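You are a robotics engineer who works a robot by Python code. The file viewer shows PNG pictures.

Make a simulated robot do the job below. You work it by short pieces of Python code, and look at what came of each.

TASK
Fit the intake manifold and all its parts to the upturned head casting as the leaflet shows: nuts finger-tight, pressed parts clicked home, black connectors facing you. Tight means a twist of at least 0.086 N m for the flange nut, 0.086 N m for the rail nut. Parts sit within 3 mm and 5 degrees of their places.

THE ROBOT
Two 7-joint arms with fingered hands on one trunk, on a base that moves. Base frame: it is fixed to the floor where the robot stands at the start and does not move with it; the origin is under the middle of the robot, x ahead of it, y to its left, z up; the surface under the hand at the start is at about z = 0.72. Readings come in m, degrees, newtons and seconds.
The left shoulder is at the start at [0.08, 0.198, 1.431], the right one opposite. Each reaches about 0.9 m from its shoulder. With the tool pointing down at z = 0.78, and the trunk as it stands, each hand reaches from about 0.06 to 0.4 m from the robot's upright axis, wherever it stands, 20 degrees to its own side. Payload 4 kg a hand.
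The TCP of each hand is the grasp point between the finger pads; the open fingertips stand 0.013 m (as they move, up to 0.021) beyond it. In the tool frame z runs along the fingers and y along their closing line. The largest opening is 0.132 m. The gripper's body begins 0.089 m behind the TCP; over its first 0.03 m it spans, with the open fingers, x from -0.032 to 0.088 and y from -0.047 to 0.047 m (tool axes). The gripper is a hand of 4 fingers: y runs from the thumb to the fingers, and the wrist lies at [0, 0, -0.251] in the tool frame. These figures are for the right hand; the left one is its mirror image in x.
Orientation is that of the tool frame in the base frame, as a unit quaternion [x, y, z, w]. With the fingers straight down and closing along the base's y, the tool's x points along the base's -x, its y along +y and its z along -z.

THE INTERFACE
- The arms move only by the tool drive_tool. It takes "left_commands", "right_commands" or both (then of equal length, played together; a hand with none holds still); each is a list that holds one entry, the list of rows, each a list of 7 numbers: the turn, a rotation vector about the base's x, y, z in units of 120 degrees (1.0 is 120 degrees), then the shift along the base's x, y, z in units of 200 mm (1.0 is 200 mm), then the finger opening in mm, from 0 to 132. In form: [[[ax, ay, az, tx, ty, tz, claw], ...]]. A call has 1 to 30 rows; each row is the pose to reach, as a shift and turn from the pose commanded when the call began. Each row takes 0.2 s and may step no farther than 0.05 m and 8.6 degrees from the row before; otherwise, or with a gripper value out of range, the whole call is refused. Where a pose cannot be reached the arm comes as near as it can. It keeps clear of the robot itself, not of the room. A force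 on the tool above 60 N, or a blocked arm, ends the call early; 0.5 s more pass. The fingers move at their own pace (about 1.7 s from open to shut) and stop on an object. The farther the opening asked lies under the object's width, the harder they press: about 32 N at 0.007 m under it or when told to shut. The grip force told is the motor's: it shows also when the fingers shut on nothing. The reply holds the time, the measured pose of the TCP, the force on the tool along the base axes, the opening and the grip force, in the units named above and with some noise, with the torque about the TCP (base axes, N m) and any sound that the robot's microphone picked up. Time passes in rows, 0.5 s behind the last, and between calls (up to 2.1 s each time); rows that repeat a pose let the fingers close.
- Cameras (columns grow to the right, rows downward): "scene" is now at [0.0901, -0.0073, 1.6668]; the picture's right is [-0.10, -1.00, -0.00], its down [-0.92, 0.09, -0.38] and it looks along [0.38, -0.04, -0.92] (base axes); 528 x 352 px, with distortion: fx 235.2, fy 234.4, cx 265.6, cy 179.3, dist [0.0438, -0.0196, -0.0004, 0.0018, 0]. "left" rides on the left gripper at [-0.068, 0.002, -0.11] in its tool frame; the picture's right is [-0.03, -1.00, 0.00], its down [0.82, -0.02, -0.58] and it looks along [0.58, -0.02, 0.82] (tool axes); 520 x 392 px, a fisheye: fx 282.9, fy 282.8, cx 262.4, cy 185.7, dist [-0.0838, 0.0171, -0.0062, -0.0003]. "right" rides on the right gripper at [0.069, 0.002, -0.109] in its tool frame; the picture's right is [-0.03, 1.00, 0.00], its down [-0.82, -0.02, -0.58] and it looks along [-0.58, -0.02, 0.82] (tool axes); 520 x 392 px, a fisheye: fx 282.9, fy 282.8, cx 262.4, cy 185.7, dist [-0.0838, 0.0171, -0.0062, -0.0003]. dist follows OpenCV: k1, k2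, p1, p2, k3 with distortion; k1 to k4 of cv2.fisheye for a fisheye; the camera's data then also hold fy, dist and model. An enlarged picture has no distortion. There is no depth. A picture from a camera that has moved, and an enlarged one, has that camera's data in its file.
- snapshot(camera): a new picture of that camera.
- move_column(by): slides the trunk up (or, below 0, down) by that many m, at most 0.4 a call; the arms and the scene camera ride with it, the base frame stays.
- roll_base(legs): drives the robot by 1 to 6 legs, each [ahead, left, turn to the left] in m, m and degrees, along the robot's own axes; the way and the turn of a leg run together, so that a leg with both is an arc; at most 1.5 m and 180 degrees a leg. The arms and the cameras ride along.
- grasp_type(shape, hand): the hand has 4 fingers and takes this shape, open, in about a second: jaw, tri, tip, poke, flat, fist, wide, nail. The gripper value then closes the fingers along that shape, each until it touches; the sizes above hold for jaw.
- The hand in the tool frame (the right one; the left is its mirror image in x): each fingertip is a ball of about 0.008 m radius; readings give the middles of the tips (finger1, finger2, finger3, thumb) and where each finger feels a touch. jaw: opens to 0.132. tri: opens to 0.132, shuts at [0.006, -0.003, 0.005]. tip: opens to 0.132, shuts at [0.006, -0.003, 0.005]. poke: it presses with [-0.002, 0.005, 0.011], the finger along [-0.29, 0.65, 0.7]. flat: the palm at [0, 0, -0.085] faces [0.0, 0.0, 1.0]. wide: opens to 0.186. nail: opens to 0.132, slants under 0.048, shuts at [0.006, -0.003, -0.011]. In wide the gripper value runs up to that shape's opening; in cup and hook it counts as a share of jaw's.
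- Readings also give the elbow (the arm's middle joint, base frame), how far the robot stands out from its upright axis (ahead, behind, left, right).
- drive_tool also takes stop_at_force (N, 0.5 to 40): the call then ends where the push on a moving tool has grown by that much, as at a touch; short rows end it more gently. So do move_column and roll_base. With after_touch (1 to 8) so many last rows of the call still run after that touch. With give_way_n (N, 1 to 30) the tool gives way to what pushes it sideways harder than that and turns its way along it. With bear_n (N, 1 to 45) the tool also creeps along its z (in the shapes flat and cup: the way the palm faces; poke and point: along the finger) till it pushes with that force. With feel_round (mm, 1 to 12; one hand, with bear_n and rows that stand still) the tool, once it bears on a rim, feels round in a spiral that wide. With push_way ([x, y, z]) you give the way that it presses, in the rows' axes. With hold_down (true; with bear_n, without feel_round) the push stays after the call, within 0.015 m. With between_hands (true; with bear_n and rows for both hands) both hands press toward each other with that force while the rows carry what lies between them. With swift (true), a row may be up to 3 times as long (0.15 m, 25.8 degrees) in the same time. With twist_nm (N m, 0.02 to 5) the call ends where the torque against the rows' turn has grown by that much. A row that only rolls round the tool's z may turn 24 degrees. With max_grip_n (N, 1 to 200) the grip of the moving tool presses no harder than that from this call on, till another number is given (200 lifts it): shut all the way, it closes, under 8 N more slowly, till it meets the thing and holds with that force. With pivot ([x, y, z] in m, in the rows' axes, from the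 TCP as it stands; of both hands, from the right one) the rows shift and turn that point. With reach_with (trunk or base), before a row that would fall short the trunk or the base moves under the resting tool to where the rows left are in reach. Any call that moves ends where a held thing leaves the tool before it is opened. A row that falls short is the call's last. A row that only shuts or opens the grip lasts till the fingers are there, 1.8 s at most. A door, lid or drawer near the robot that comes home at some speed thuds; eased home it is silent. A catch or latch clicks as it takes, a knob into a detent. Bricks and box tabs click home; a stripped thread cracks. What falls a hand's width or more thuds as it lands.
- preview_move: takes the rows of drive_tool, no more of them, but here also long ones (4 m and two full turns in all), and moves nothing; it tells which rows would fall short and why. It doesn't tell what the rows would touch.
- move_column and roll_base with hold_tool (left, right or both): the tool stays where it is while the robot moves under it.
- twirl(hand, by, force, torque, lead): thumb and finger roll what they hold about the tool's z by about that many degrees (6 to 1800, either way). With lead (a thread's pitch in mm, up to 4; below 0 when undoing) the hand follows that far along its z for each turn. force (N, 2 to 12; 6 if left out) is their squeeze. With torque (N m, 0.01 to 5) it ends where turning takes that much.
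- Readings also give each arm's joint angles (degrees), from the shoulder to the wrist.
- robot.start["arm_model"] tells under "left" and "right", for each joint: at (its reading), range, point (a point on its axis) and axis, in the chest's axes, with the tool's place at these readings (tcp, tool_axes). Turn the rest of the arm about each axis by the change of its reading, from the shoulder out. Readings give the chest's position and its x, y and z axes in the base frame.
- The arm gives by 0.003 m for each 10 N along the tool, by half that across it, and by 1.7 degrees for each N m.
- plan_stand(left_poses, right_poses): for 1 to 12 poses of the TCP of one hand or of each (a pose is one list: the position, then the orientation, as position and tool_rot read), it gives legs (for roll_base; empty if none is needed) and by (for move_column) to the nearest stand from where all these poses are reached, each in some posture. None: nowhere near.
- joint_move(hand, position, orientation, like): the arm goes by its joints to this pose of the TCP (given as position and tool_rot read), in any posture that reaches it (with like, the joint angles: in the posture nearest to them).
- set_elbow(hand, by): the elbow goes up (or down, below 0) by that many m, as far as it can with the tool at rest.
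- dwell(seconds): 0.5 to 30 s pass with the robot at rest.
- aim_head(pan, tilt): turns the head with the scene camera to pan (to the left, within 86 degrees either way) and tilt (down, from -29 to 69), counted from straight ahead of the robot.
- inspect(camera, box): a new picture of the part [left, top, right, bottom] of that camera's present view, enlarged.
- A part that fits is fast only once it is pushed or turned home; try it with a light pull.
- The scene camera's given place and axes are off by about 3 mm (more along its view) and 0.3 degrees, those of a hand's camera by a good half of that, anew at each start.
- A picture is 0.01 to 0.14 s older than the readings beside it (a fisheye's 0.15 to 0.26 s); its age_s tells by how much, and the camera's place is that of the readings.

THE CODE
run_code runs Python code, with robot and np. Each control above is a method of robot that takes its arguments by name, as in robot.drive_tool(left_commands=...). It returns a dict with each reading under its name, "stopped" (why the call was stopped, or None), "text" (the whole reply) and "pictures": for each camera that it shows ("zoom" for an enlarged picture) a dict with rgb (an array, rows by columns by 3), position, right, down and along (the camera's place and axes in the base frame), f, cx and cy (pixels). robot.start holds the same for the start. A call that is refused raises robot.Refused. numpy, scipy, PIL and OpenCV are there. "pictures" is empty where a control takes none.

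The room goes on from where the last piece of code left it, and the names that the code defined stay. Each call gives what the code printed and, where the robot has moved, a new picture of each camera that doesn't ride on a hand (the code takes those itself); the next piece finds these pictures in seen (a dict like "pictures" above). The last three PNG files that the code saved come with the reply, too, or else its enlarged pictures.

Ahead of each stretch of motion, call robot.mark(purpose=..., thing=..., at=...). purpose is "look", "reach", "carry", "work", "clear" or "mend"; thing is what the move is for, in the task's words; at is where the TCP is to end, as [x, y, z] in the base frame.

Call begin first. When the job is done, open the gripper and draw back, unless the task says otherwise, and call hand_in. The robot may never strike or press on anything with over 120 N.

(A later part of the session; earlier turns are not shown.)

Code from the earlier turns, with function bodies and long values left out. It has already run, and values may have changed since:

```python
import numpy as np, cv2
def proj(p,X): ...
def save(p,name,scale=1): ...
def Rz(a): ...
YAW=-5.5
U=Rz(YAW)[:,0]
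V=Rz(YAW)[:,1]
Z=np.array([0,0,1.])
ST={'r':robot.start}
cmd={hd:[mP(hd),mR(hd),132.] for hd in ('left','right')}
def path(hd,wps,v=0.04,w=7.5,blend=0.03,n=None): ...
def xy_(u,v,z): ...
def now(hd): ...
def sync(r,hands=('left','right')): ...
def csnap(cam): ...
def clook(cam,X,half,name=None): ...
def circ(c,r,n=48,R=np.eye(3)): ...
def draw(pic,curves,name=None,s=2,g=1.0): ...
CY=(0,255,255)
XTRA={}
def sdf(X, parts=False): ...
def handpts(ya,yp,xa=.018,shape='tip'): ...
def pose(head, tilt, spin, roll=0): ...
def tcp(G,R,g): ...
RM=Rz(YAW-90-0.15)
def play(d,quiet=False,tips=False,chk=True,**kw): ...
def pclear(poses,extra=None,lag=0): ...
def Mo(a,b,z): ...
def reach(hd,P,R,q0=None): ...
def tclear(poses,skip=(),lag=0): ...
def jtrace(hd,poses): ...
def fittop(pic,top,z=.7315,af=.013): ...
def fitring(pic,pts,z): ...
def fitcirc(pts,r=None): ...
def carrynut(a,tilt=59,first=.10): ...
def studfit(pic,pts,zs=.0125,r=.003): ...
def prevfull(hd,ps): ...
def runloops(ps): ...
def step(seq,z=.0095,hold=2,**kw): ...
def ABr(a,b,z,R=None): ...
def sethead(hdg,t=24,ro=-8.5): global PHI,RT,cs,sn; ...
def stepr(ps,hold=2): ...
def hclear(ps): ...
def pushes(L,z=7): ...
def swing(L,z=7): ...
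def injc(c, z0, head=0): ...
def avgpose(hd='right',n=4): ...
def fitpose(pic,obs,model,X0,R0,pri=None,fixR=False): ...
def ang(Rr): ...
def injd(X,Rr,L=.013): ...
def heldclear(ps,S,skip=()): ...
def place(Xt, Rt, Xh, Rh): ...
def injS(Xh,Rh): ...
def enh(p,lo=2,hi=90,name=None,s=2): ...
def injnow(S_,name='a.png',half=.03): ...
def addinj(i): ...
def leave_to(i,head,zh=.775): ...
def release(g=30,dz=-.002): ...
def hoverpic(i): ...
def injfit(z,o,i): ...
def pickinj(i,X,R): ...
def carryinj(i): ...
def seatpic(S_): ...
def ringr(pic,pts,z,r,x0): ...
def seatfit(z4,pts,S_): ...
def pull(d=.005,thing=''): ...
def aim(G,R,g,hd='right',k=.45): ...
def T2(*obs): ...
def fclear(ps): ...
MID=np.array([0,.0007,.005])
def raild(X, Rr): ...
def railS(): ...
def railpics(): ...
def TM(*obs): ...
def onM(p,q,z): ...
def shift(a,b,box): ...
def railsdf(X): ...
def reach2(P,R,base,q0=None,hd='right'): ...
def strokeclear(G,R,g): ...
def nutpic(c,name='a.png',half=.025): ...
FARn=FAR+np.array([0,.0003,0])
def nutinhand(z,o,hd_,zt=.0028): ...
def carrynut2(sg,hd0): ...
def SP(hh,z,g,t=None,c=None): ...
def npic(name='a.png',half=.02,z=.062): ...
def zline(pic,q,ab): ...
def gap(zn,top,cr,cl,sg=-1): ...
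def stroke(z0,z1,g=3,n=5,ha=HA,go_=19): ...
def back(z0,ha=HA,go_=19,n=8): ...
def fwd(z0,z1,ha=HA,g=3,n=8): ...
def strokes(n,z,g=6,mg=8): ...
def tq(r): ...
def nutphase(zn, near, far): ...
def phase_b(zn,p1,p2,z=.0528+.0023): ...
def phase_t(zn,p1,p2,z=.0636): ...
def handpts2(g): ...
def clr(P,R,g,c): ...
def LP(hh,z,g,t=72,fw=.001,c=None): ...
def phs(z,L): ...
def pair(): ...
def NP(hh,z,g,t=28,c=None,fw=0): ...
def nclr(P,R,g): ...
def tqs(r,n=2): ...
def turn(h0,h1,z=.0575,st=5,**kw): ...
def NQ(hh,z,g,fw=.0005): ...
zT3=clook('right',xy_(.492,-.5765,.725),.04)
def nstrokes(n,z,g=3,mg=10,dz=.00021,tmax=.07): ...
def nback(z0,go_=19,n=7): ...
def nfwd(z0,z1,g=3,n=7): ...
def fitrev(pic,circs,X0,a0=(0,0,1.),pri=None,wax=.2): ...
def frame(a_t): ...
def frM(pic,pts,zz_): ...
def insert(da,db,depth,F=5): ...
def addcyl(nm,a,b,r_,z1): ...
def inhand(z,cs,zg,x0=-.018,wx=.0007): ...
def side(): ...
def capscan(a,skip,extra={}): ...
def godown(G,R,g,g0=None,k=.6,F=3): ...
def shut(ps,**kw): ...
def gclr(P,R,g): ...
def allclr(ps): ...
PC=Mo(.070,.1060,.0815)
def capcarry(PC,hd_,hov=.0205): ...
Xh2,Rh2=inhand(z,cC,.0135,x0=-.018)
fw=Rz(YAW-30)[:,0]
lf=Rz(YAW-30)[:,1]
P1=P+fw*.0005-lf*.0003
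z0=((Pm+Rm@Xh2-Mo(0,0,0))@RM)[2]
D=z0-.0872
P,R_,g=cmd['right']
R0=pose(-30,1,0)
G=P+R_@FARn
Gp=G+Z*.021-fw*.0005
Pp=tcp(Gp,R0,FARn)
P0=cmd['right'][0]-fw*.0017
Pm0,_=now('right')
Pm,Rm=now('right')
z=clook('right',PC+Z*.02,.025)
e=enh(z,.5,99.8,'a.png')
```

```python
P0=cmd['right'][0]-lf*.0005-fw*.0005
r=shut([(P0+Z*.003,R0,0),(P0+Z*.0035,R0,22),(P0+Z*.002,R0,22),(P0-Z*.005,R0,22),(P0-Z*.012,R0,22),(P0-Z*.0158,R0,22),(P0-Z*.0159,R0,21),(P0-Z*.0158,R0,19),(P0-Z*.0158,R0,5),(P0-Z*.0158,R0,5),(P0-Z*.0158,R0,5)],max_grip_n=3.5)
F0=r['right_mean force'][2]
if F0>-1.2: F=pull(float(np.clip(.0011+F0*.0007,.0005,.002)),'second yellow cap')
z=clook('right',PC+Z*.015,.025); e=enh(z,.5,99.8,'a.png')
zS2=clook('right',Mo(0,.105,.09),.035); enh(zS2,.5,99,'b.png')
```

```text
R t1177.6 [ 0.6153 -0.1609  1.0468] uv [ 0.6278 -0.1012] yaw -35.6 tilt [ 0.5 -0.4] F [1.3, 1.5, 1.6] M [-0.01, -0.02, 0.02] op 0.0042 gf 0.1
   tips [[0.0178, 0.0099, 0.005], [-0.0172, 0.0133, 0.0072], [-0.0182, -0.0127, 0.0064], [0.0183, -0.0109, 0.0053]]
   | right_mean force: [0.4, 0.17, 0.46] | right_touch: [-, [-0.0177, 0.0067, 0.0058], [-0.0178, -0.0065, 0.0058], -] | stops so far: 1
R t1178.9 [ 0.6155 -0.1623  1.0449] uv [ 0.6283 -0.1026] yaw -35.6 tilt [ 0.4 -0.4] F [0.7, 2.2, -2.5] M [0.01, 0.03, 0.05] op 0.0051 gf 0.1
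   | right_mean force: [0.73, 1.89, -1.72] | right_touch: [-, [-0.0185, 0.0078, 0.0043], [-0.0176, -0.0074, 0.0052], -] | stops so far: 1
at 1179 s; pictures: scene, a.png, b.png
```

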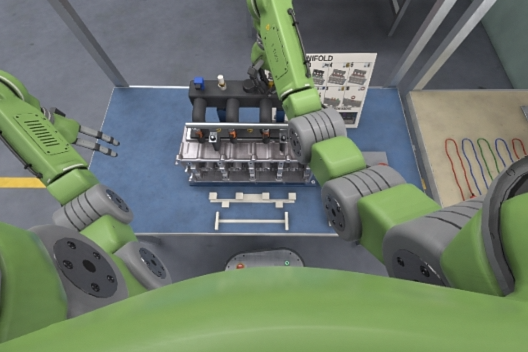

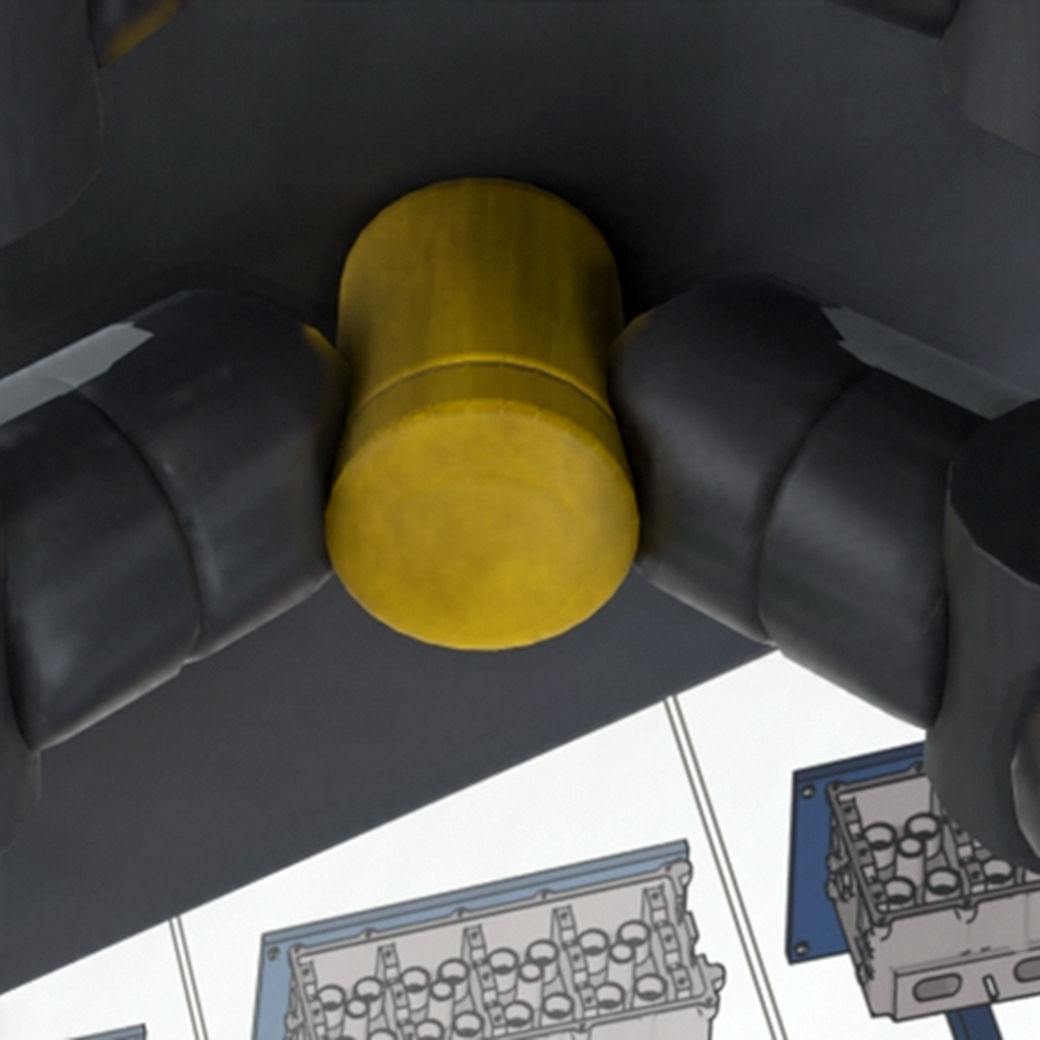

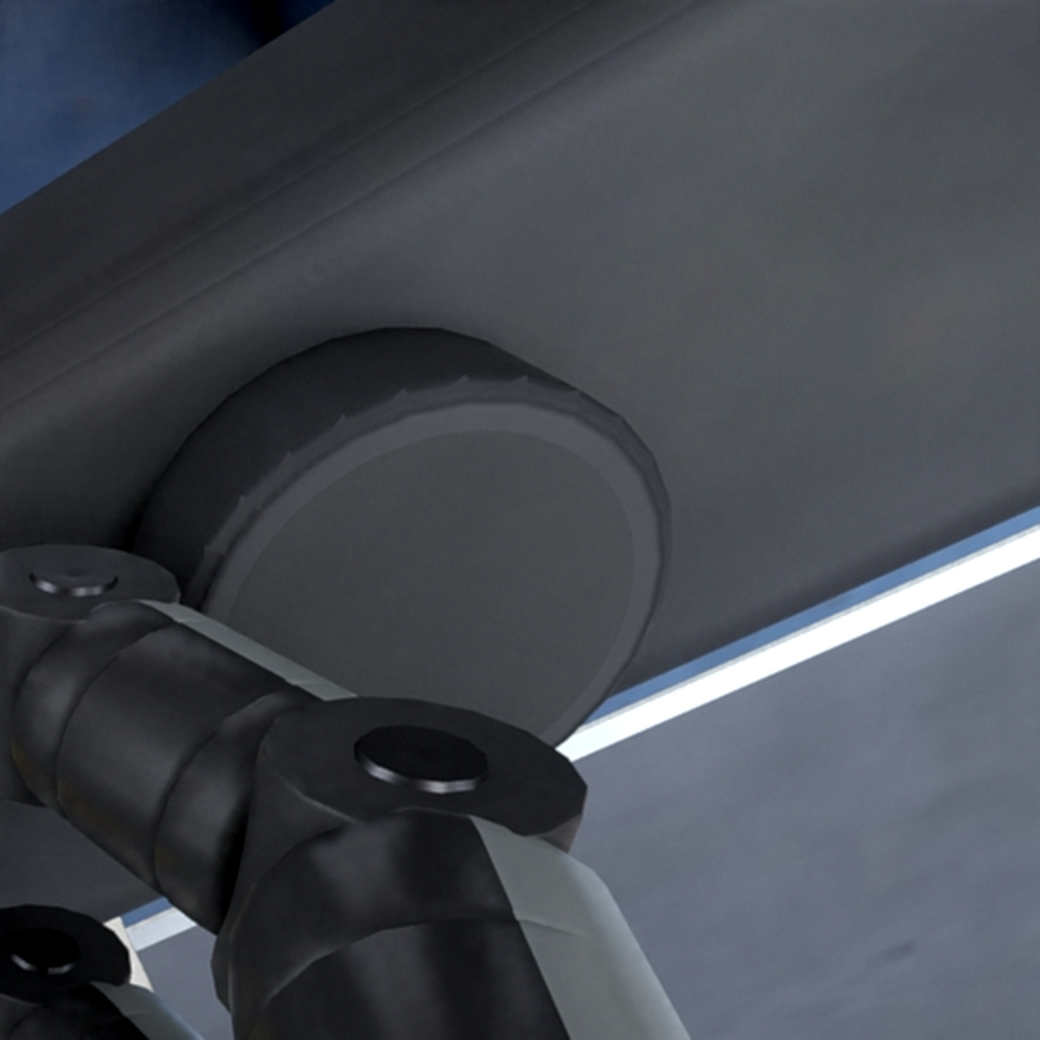

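```python
ro=[(213,440),(228,380),(262,320),(310,270),(375,232),(452,210),(530,205),(617,220),(697,250),(770,292),(830,347),(873,410),(900,473),(910,540),(903,603),(877,662),(790,748),(733,777),(667,793),(595,798),(518,789),(445,766),(330,695),(275,637),(235,572),(217,505)]
ri=[(290,458),(300,405),(327,360),(367,323),(415,296),(475,281),(540,279),(610,290),(720,343),(805,430),(832,500),(828,590),(790,670),(720,720),(645,740),(555,740),(475,718),(420,688),(340,612),(305,560)]
rb=[(290,275),(340,222),(400,188),(475,167),(555,163),(637,177),(712,203),(782,245),(840,300),(885,362),(910,425),(918,490)]
rbi=[(318,440),(335,515),(380,585),(440,640),(510,675),(600,690),(690,682),(760,655),(815,605)]
print('bot',fitring(zT3,rb,.720),fitring(zT3,rbi,.720))
for zz_ in (.726,.728,.730): print(fitring(zT3,ro,zz_),fitring(zT3,ri,zz_))
sb=[(135,540),(155,485),(195,430),(255,380),(320,345),(400,327),(440,329),(485,340)]
st=[(205,548),(240,498),(290,452),(343,416),(405,390),(467,378),(526,377),(578,391),(622,418),(652,455),(669,500),(668,555),(652,610),(625,670)]
sf=[(230,610),(270,540),(340,478),(420,440),(490,431),(560,445),(610,485),(633,550),(622,625),(580,700)]
print('spig',frM(zS2,sb,.0815)); 
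for zz_ in (.094,.096,.098): print(frM(zS2,st,zz_),frM(zS2,sf,zz_+.0015))
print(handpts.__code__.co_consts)
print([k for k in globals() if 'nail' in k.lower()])
print(np.round(handpts(.03,.03,0,'nail')[:12]*1e3))
```

```text
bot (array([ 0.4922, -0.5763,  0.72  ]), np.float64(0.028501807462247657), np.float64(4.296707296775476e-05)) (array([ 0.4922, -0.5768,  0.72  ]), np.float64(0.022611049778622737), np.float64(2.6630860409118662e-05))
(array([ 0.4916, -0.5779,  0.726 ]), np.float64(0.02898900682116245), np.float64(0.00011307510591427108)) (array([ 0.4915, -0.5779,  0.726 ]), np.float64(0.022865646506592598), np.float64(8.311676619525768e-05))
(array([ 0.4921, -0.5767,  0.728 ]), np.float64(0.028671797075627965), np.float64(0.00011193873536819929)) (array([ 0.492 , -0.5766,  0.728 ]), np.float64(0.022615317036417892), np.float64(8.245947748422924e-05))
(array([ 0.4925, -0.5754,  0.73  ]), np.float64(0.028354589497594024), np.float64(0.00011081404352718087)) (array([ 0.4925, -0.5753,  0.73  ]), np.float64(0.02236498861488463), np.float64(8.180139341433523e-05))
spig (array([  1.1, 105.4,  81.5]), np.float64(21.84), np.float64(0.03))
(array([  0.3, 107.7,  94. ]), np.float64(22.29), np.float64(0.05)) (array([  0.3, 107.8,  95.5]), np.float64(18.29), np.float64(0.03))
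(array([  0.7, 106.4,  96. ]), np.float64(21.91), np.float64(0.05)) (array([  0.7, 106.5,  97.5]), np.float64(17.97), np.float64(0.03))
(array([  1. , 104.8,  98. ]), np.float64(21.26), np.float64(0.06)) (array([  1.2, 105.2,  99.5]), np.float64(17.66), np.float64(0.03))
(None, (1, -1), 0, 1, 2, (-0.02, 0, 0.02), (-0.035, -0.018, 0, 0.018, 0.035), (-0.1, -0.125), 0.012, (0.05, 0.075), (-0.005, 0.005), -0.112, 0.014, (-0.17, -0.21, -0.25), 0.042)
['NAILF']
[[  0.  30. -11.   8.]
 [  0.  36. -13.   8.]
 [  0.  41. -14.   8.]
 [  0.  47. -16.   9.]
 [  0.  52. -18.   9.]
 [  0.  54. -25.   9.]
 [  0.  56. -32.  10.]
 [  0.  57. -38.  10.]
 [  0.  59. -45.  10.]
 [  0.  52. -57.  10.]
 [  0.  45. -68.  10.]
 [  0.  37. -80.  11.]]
at 1179 s; pictures: none, as the robot has not moved
```

```python
XTRA.pop('pin1'); addcyl('cap1',.070,.1058,.0076,.1025)
RG=xy_(.4921,-.5765,.720); SPG=Mo(.0007,.1060,.0815)
NMID=np.array([0,-.0006,-.003])
Rr0=pose(-90,0,0)
print(reach2(tcp(RG,Rr0,NMID),Rr0,(-.018,-.0915,1.38)),reach2(tcp(RG,Rr0,NMID),Rr0,(-.018,-.0915,1.35)),reach('right',tcp(SPG+Z*.02,Rr0,NMID),Rr0,[-18,47,39,26,119,149,143]))
def nclr2(P,R,g):
    yt=g/2000+.008; H=handpts(yt,yt,-.018,'nail'); W=(H[:,:3]@R.T+P-Mo(0,0,0))@RM; o=sdf(W,True); o.update({k:f(W) for k,f in XTRA.items()})
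    d={k:round(float((v-H[:,3]).min())*1e3,1) for k,v in o.items()}; return sorted(d.items(),key=lambda kv:kv[1])[:4]
for hd_ in (0,-45,-70,-90): R=pose(hd_,0,0); print(hd_,nclr2(tcp(SPG,R,NMID),R,56))
P,R_,g=cmd['right']; P=P-Z*.001
pre=[(P,R_,g),(P,R_,22),(P+Z*.010,R_,22),(P+Z*.026,R_,22)]
hov=tcp(RG+Z*.065,Rr0,NMID)
sv=list(cmd['right']); cmd['right']=list(pre[-1])
wps=[(P+Z*.05-U*.03-V*.005,pose(-32,10,0),24),(xy_(.52,-.23,1.115),pose(-40,24,0),30),(xy_(.48,-.42,1.02),pose(-62,14,0),40),(hov+Z*.08+V*.02,pose(-86,2,0),50),(hov,Rr0,56)]
ps=path('right',wps,v=.045,blend=.04); cmd['right']=sv
allp=pre+ps
print(len(allp),pclear(allp[2:],XTRA),pclear(allp[6:],XTRA),min(fclear(allp)),tclear(allp)); print(np.round(jtrace('right',allp)[::3])); print(prevfull('right',allp+[(hov-Z*.04,Rr0,56),(hov-Z*.068,Rr0,56)])[:400])
```

```text
(array([ 42.,  50., -12.,  19., 162.,  67., 125.]), np.float64(1.3)) (array([ 42.,  31.,  10.,  29., 156.,  83., 120.]), np.float64(0.0)) (array([-18.,  49.,  24.,  31., 133., 130., 156.]), np.float64(0.0))
0 [('plenum', 0.5), ('cap1', 3.6), ('whiteb', 8.8), ('runner', 11.1)]
-45 [('plenum', 0.5), ('runner', 10.7), ('cap1', 14.5), ('whiteb', 22.5)]
-70 [('plenum', 0.5), ('runner', 13.1), ('cap1', 32.7), ('whiteb', 44.8)]
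-90 [('plenum', 0.5), ('runner', 20.1), ('cap1', 46.5), ('whiteb', 52.5)]
22 (4.0, (0, 'cap1', 0)) (35.0, (4, 'rail', 24)) 98.3 (41.6, 21, 'ring')
[[-13.  39.  22.  54. 117. 151.  76.   0.]
 [-13.  40.  25.  53. 110. 159.  69.   0.]
 [-16.   7.  63.  57.  94. 162.  67.   0.]
 [ -8. -17.  72.  77.  89. 160.  65.   0.]
 [ 11. -17.  61.  83. 100. 156.  67.   0.]
 [ 27.  -6.  45.  78. 119. 140.  82.   0.]
 [ 38.  13.  24.  61. 138. 119. 102.   0.]
 [ 42.  26.  11.  43. 151.  95. 115.   0.]]
right hand would fall short: row 24 (row 24: joint 5 at its end (1 is at the shoulder); short by 0.005 m and 0.0 degrees; the last pose is in reach with the trunk moved by -0.1 m; with reach_with the robot looks for a place from which the rows are in reach)
right fingertips at the last pose, as now bent (base frame): [[0.446, -0.602, 0.708], [0.446, -0.638, 0.707], [0.421, -0.636, 0.707], [0.425,
at 1179 s; pictures: scene
```

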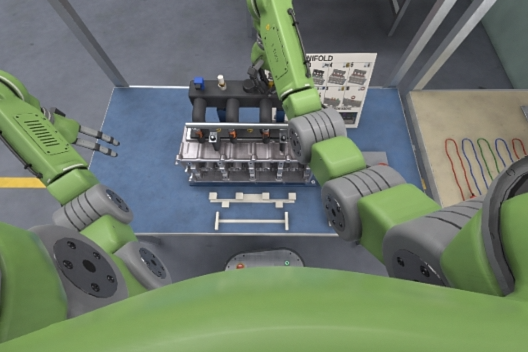

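```python
for cz in (1.345,1.36):
    print(cz,reach2(tcp(RG-Z*.002,Rr0,NMID),Rr0,(-.018,-.0915,cz)))
    for hd_,zz_ in ((-90,.105),(-60,.105),(0,.125),(0,.16),(0,.19)):
        R=pose(hd_,0,0); print('  ',hd_,zz_,reach2(tcp(Mo(0,.106,zz_),R,MID),R,(-.018,-.0915,cz),q0=[-18,47,39,26,119,149,53-hd_]))
```

```text
1.345 (array([ 42.,  31.,  11.,  29., 156.,  84., 119.]), np.float64(0.0))
   -90 0.105 (array([-18.,  52.,  27.,  29., 127., 138., 151.]), np.float64(0.0))
   -60 0.105 (array([-18.,  52.,  27.,  29., 127., 138., 121.]), np.float64(0.0))
   0 0.125 (array([-18.,  53.,  29.,  28., 125., 141.,  58.]), np.float64(0.0))
   0 0.16 (array([-18.,  56.,  31.,  24., 122., 146.,  55.]), np.float64(0.0))
   0 0.19 (array([-18.,  59.,  33.,  21., 119., 149.,  52.]), np.float64(0.0))
1.36 (array([ 42.,  36.,   5.,  26., 158.,  79., 121.]), np.float64(0.0))
   -90 0.105 (array([-18.,  51.,  26.,  30., 129., 136., 152.]), np.float64(0.0))
   -60 0.105 (array([-18.,  51.,  26.,  30., 129., 136., 122.]), np.float64(0.0))
   0 0.125 (array([-18.,  52.,  28.,  29., 127., 139.,  60.]), np.float64(0.0))
   0 0.16 (array([-18.,  55.,  30.,  26., 123., 144.,  56.]), np.float64(0.0))
   0 0.19 (array([-18.,  58.,  32.,  23., 120., 148.,  53.]), np.float64(0.0))
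at 1179 s; pictures: none, as the robot has not moved
```

```python
hov=tcp(RG+Z*.10,Rr0,NMID)
sv=list(cmd['right']); cmd['right']=list(pre[-1])
wps=[(P+Z*.05-U*.03-V*.005,pose(-32,10,0),24),(xy_(.52,-.23,1.115),pose(-40,24,0),30),(xy_(.48,-.42,1.02),pose(-62,14,0),40),(hov+Z*.06+V*.02,pose(-86,2,0),50),(hov,Rr0,56)]
ps=path('right',wps,v=.045,blend=.04); cmd['right']=sv; allp=pre+ps
robot.mark(purpose='clear',thing='second yellow cap',at=pre[-1][0].tolist())
r=play({'right':pre[:2]},quiet=True); print(r['right_force'],r['right_opening'],[l for l in r['text'].split('\n') if 'heard' in l])
robot.mark(purpose='reach',thing='red ring',at=tcp(RG,Rr0,NMID).tolist())
r=play({'right':allp[2:]})
print(r['chest position'])
r=robot.move_column(by=-.035); ST['r']=r; sync(r); print(r['chest position'],r['right_position'],r['stopped'])
r=robot.grasp_type(shape='nail',hand='right'); ST['r']=r; cmd['right'][2]=132; print(r['right_fingertips'])
z=clook('right',RG+Z*.004,.045); enh(z,.5,99,'a.png')
zs=clook('scene',Mo(.08,.105,.1),.07); enh(zs,.5,99.5,'b.png')
```

```text
[0.7, 0.6, -0.2] 0.0221 []
R t1185.1 [ 0.4334 -0.6228  0.8171] uv [ 0.4911 -0.5784] yaw -95.2 tilt [0.1 0.2] F [0.4, 0.3, -0.4] M [-0.01, 0.0, 0.01] op 0.0549 gf 0.1
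   | stops so far: 1
[-0.0135, -0.094, 1.3858]
[-0.0145, -0.0938, 1.3492] [0.4316, -0.6196, 0.7825] None
[[0.0187, 0.0726, 0.0049], [-0.0185, 0.0724, 0.0047], [-0.0186, -0.0735, 0.0047], [0.0184, -0.073, 0.0043]]
at 1187 s; pictures: scene, a.png, b.png
```

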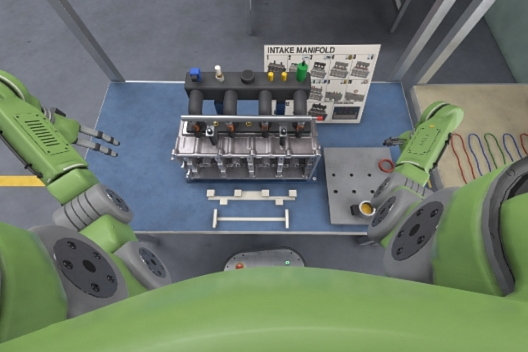

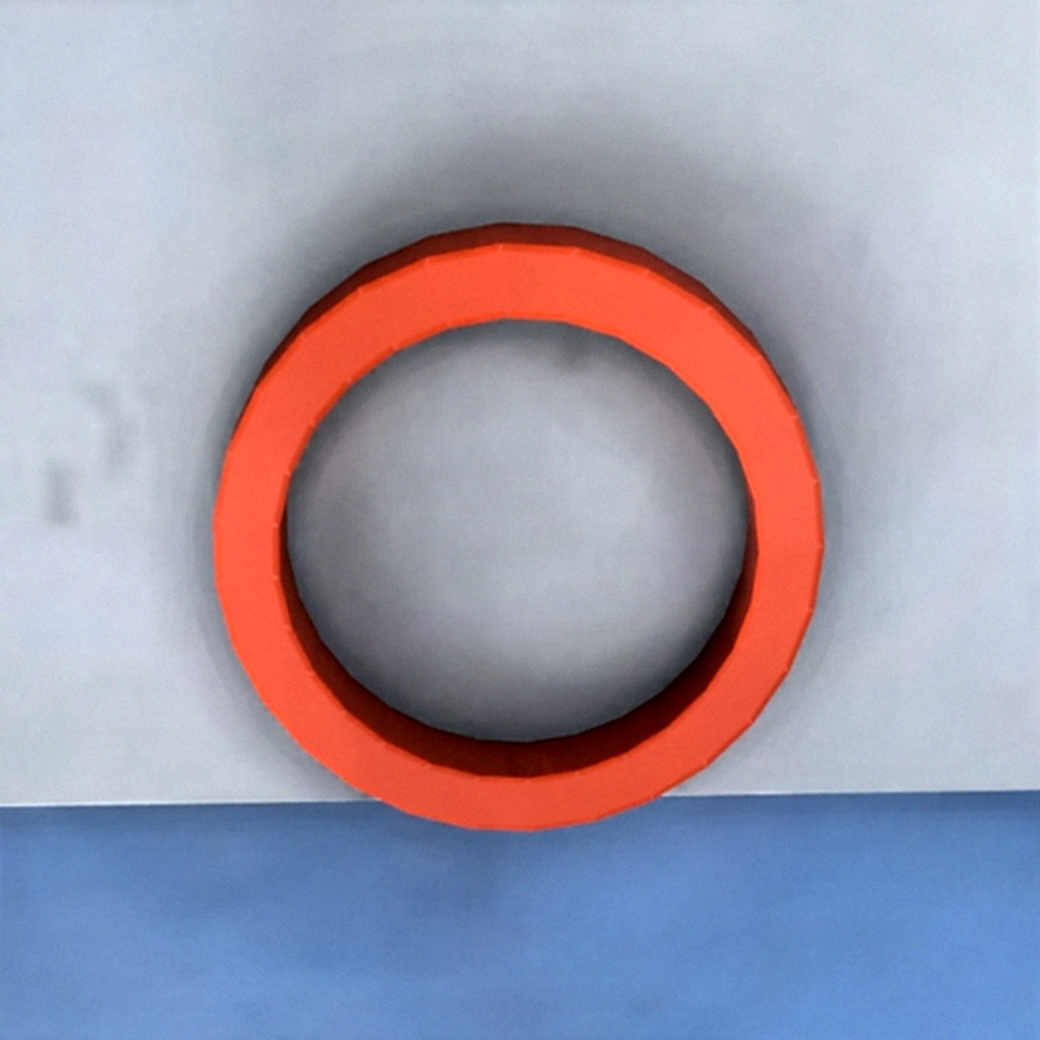

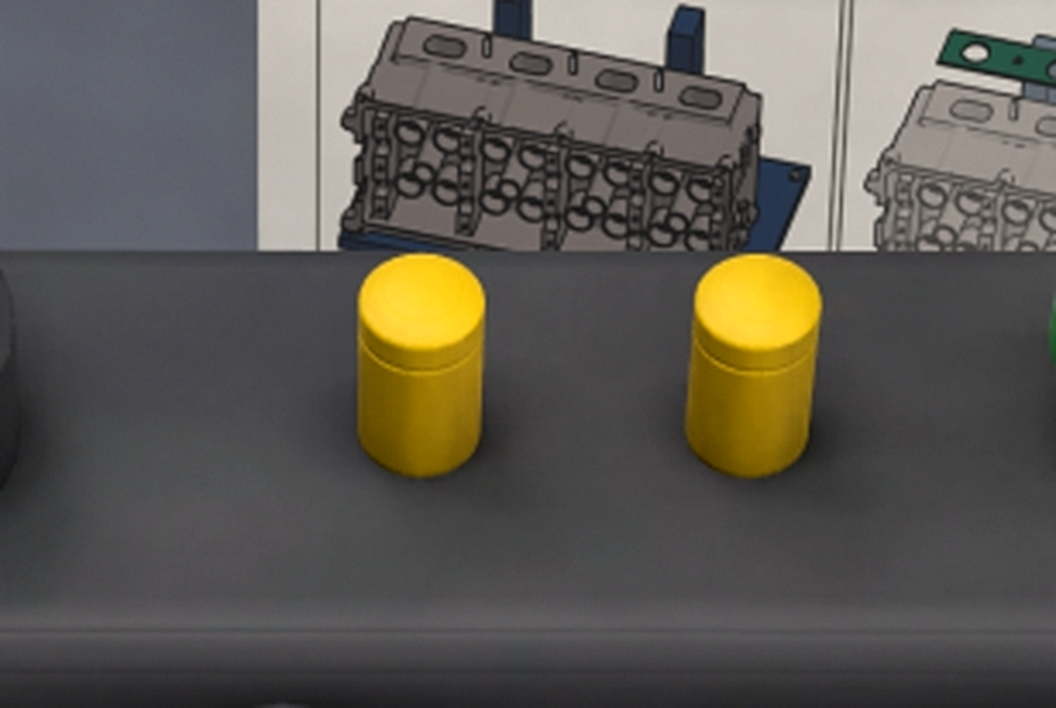

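```python
pr=csnap('right'); save(pr,'r.png',2)
ps_=csnap('scene'); save(ps_,'s.png',2)
RG=xy_(.4921,-.5765,.720); print(RG)
zz=clook('right',RG+np.array([0,0,.004]),45,'ring.png')
```

```text
[ 0.4346 -0.621   0.72  ]
at 1187 s; pictures: r.png, s.png, ring.png
```

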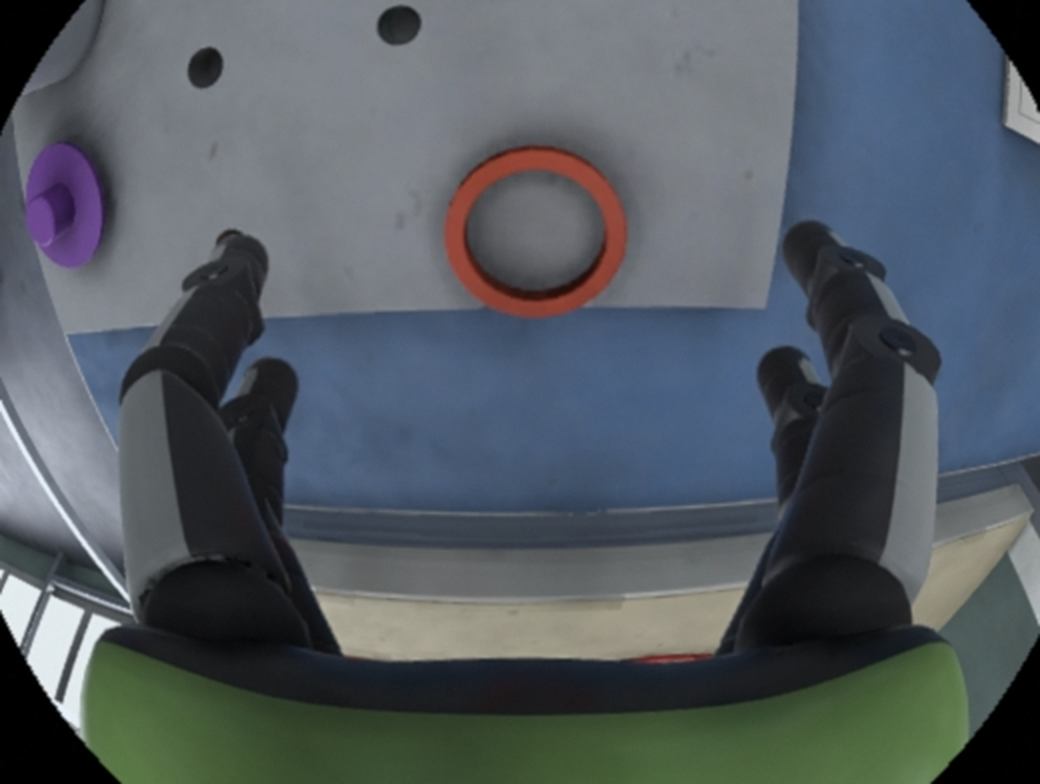

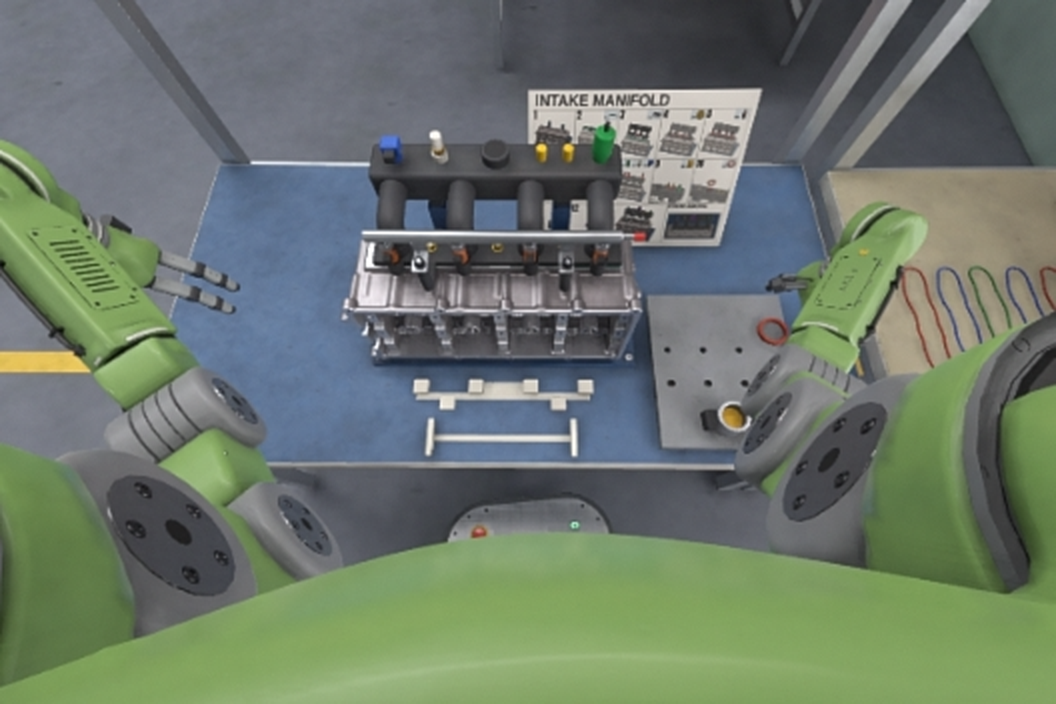

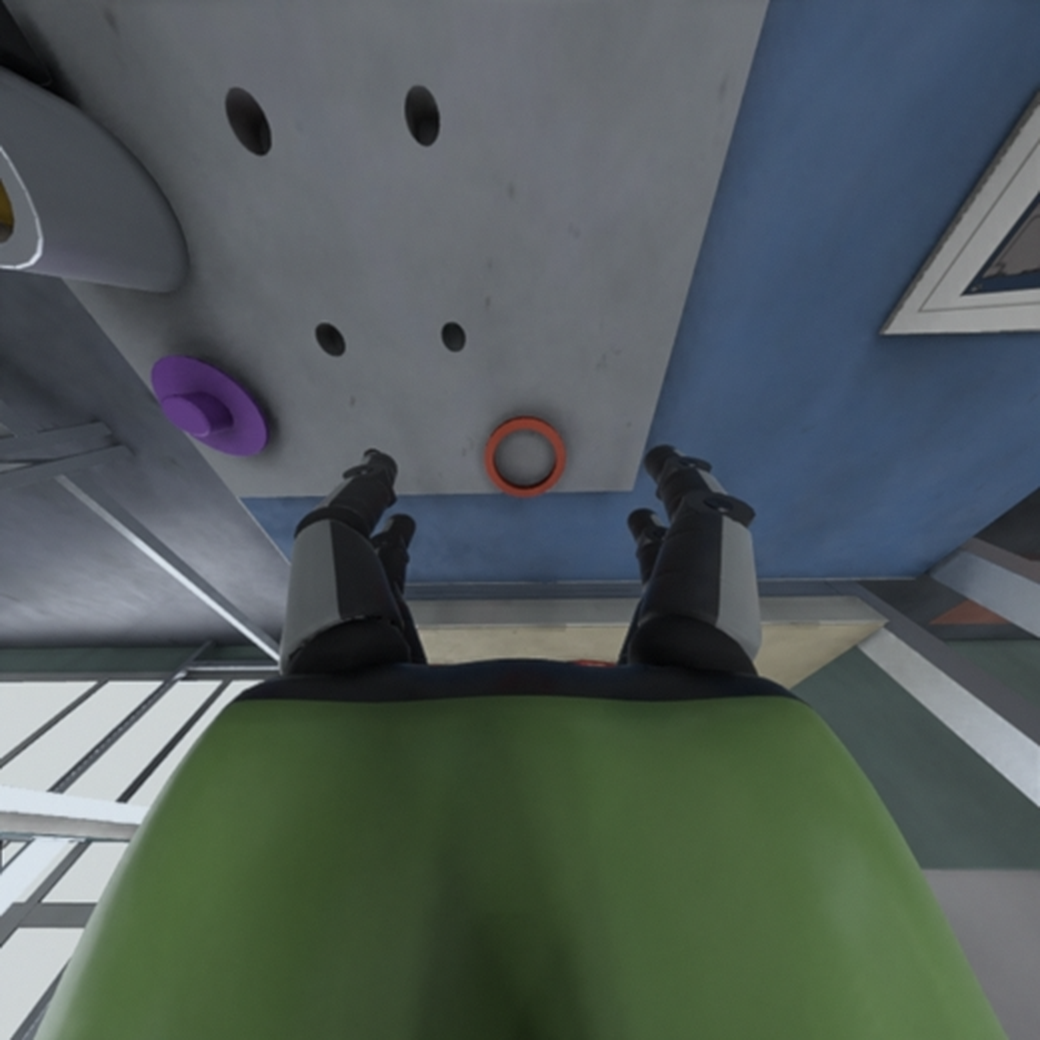

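```python
pts=[(213,525),(258,385),(360,290),(505,243),(650,268),(762,355),(818,482),(823,545),(790,670),(705,763),(595,820),(530,831),(405,811),(300,748),(228,638)]
print(type(z), z['rgb'].shape if isinstance(z,dict) else None)
for zt in (0.727,0.728,0.729):
    print(zt, fitring(z,pts,zt))
z2=clook('right',RG+np.array([0,0,.004]),0.04,'ring.png')
print(now('right'))
```

```text
<class 'dict'> (520, 520, 3)
0.727 (array([ 0.4918, -0.5772,  0.727 ]), np.float64(0.028844178424226267), np.float64(7.681570930630557e-05))
0.728 (array([ 0.4918, -0.5768,  0.728 ]), np.float64(0.028670109423420395), np.float64(7.602936092301546e-05))
0.729 (array([ 0.4917, -0.5765,  0.729 ]), np.float64(0.028496040895916355), np.float64(7.524301141394532e-05))
(array([ 0.432 , -0.6223,  0.7815]), array([[ 0.0924,  0.9957, -0.0013],
       [ 0.9957, -0.0924,  0.0049],
       [ 0.0048, -0.0018, -1.    ]]))
at 1187 s; pictures: ring.png
```

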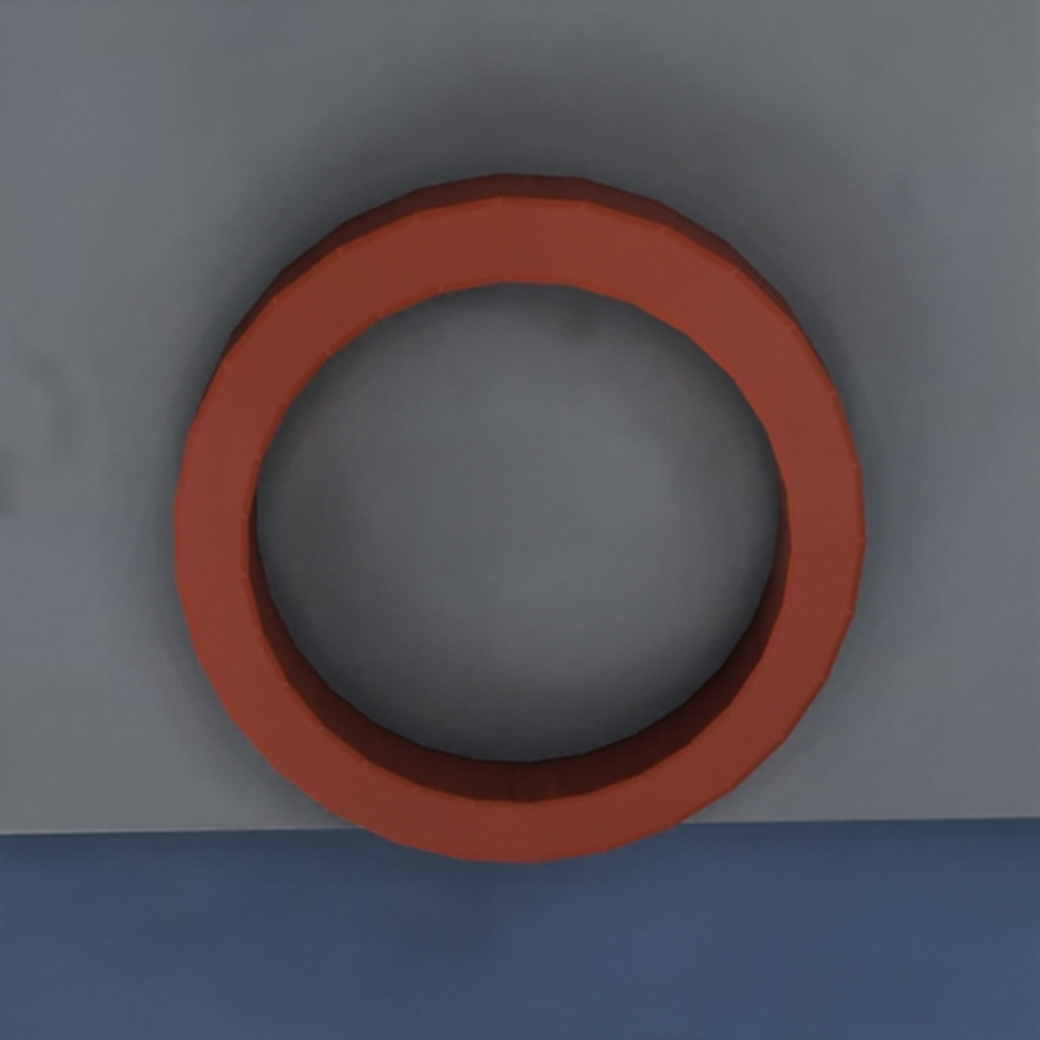

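```python
RG=xy_(.4918,-.5768,.720)
robot.mark(purpose='reach',thing='red ring',at=[float(RG[0]),float(RG[1]),0.725])
P1=RG+np.array([0,0,0.028])-Rr0@np.array([0,-.0003,0])
ps=path('right',[(P1,Rr0,56)],v=0.006)
print(len(ps),[round(p[2]) for p in ps])
r=play({'right':ps+[ps[-1]]},tips=True,max_grip_n=6)
pr=csnap('right'); 
z2=clook('right',RG+np.array([0,0,.004]),0.055,'ring.png')
```

```text
8 [126, 114, 103, 91, 80, 69, 60, 56]
R t1189.5 [ 0.4352 -0.6203  0.7485] uv [ 0.4927 -0.5757] yaw -95.3 tilt [0.  0.2] F [0.1, 0.3, -0.2] M [-0.01, 0.02, 0.0] op 0.0566 gf 0.0
   tips [[0.018, 0.0357, -0.0057], [-0.0175, 0.035, -0.0066], [-0.018, -0.0351, -0.0057], [0.0173, -0.0384, -0.002]]
   | stops so far: 1
at 1189 s; pictures: scene, ring.png
```

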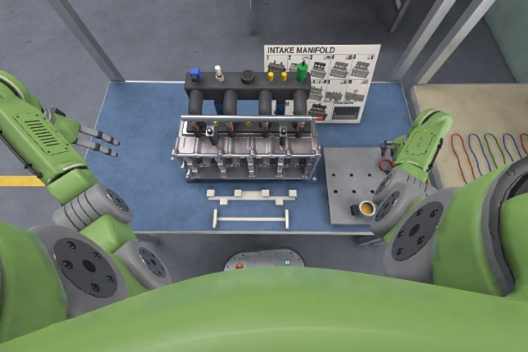

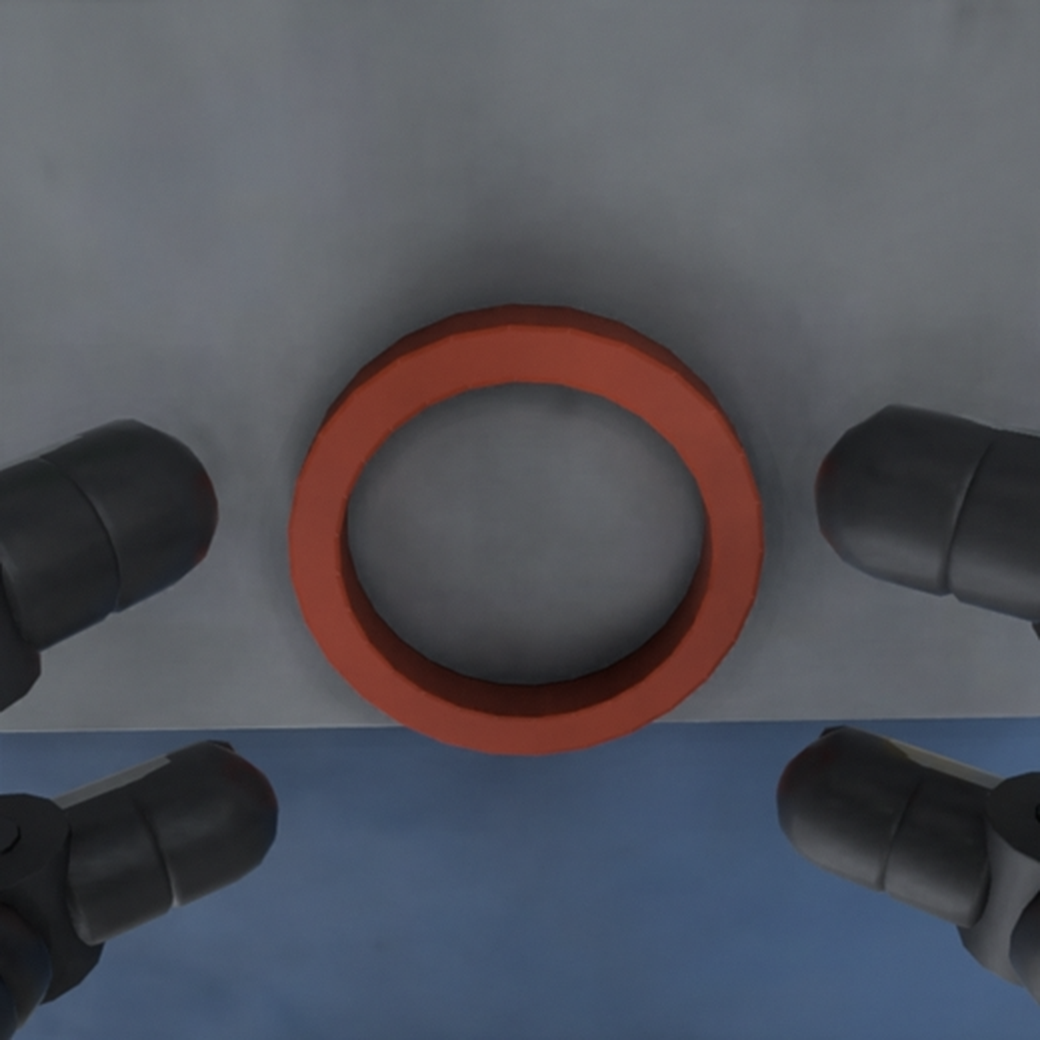

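```python
rr=robot.snapshot(camera='right')
print([k for k in rr.keys()])
print(rr.get('right_fingertips'), rr.get('right_opening'), rr.get('right_position'))
pts=[(289,545),(300,470),(345,395),(420,345),(510,323),(570,327),(650,355),(722,415),(757,490),(764,550),(745,625),(690,695),(610,742),(530,757),(440,740),(360,690),(305,615)]
c=fitring(z2,pts,0.728); print(c)
P,R=now('right')
C=xy_(*c[0]); print('ring in tool',R.T@(C-P))
draw(z2,[circ(C,c[1])],'ring.png')
```

```text
['stopped', 'text', 'taken', 'pictures']
None None None
(array([ 0.4921, -0.5772,  0.728 ]), np.float64(0.028929261874596282), np.float64(6.73314577578181e-05))
ring in tool [-0.0016 -0.0006  0.0205]
Traceback (most recent call last):
  File "code421", line 8, in <module>
    draw(z2,[circ(C,c[1])],'ring.png')
    ~~~~^^^^^^^^^^^^^^^^^^^^^^^^^^^^^^
ValueError: too many values to unpack (expected 2)
at 1189 s; pictures: none, as the robot has not moved
```

```python
Pc=cmd['right'][0].copy()
P2=Pc+Rr0@np.array([-0.0011,-0.0002,0]); P2[2]=0.7325
ps=path('right',[(P2,Rr0,51)],v=0.006)
ps=[(p[0],p[1],51) for p in ps]
r=play({'right':ps+[ps[-1]]},tips=True)
z2=clook('right',RG+np.array([0,0,.004]),0.055,'ring.png')
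```

```text
R t1190.8 [ 0.4355 -0.6225  0.732 ] uv [ 0.4931 -0.5779] yaw -95.3 tilt [-0.1  0.2] F [-0.1, 0.1, 0.6] M [-0.02, -0.03, -0.02] op 0.0503 gf 0.1
   tips [[0.0173, 0.0333, -0.009], [-0.0178, 0.0336, -0.0089], [-0.0181, -0.033, -0.0086], [0.0176, -0.0328, -0.0078]]
   | stops so far: 1
at 1191 s; pictures: scene, ring.png
```

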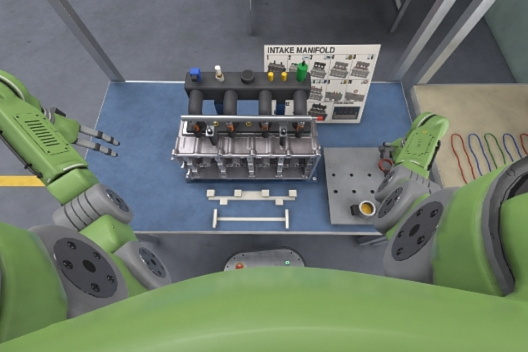

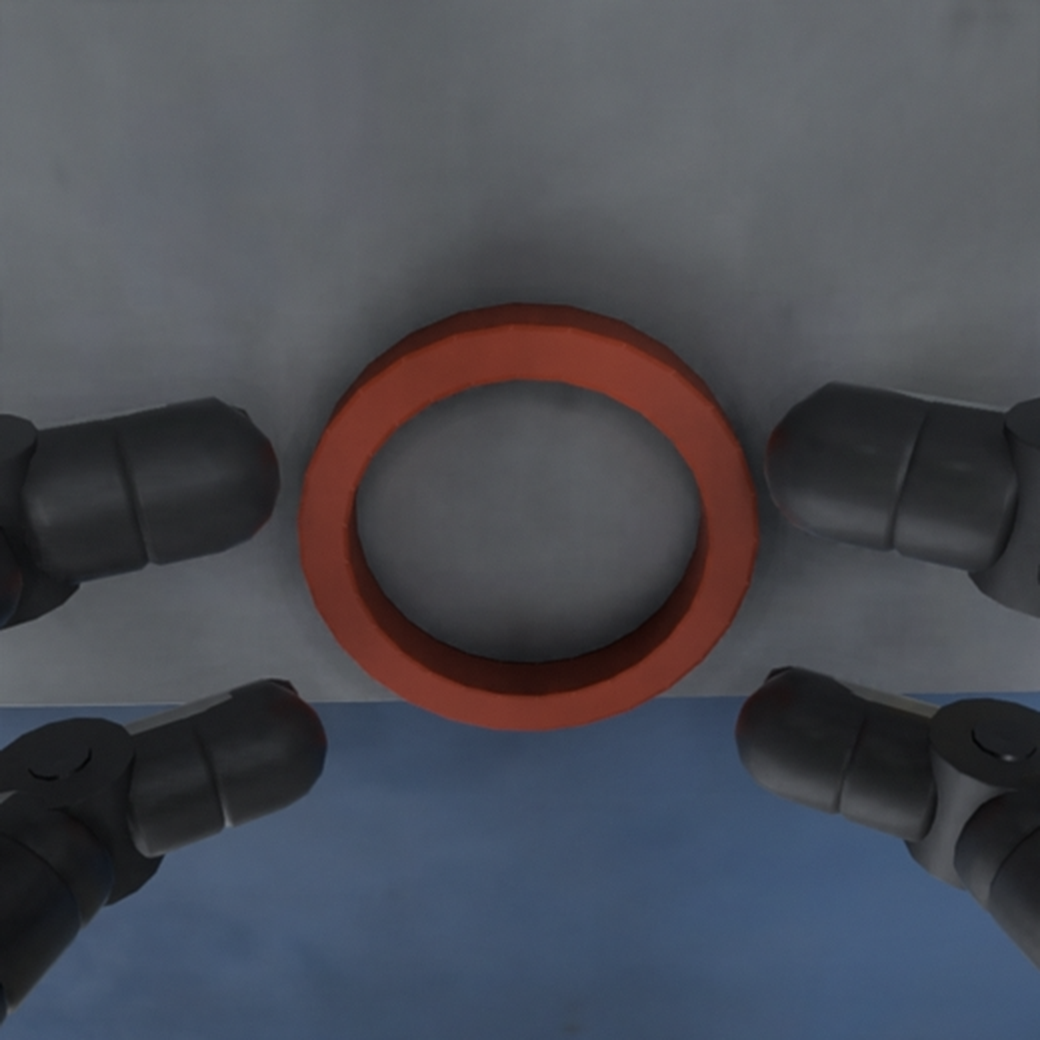

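```python
pts=[(298,522),(310,455),(355,388),(425,343),(512,324),(570,328),(648,353),(716,405),(752,470),(760,525),(745,597),(693,666),(615,715),(530,731),(445,716),(365,668),(312,595)]
c=fitring(z2,pts,0.728); print(c)
P,R=now('right')
C=xy_(*c[0]); print('ring in tool',R.T@(C-P), P)
print(cmd['right'][0])
# project tip balls
tips=np.array(ST['r']['right_fingertips'])
for t in tips: print(proj(z2,P+R@t)*2)
```

```text
(array([ 0.4923, -0.5769,  0.728 ]), np.float64(0.028537990822921168), np.float64(0.00015698700217198214))
ring in tool [ 0.0009 -0.0008  0.004 ] [ 0.4355 -0.6225  0.732 ]
[ 0.4342 -0.6224  0.7325]
[849.102  469.6324]
[808.6218 728.0318]
[276.4687 738.6919]
[225.5921 476.744 ]
at 1191 s; pictures: none, as the robot has not moved
```

```python
Pc=cmd['right'][0].copy()
P3=Pc+Rr0@np.array([0.0004,0,0]); P3[2]=0.7145
n=7
ps=[(Pc+(P3-Pc)*np.array([min(1,(i+1)/2),min(1,(i+1)/2),(i+1)/n]),Rr0,51) for i in range(n)]
r=play({'right':ps},tips=True,stop_at_force=3)
z2=clook('right',RG+np.array([0,0,.004]),0.055,'ring.png')
```

```text
R t1192.7 [ 0.4353 -0.6219  0.7198] uv [ 0.4929 -0.5773] yaw -95.3 tilt [-0.1  0.2] F [0.0, 0.2, 0.3] M [-0.01, 0.01, 0.03] op 0.0506 gf 0.1
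   tips [[0.0173, 0.0333, -0.009], [-0.0185, 0.0335, -0.0091], [-0.0177, -0.0342, -0.0094], [0.0182, -0.0327, -0.0087]]
   | stops so far: 1 | stopped in row 7 (right hand): the force on the tool changed by as much as was asked; the commanded pose now lies on the row's line, as far along as the tool got
at 1193 s; pictures: scene, ring.png
```

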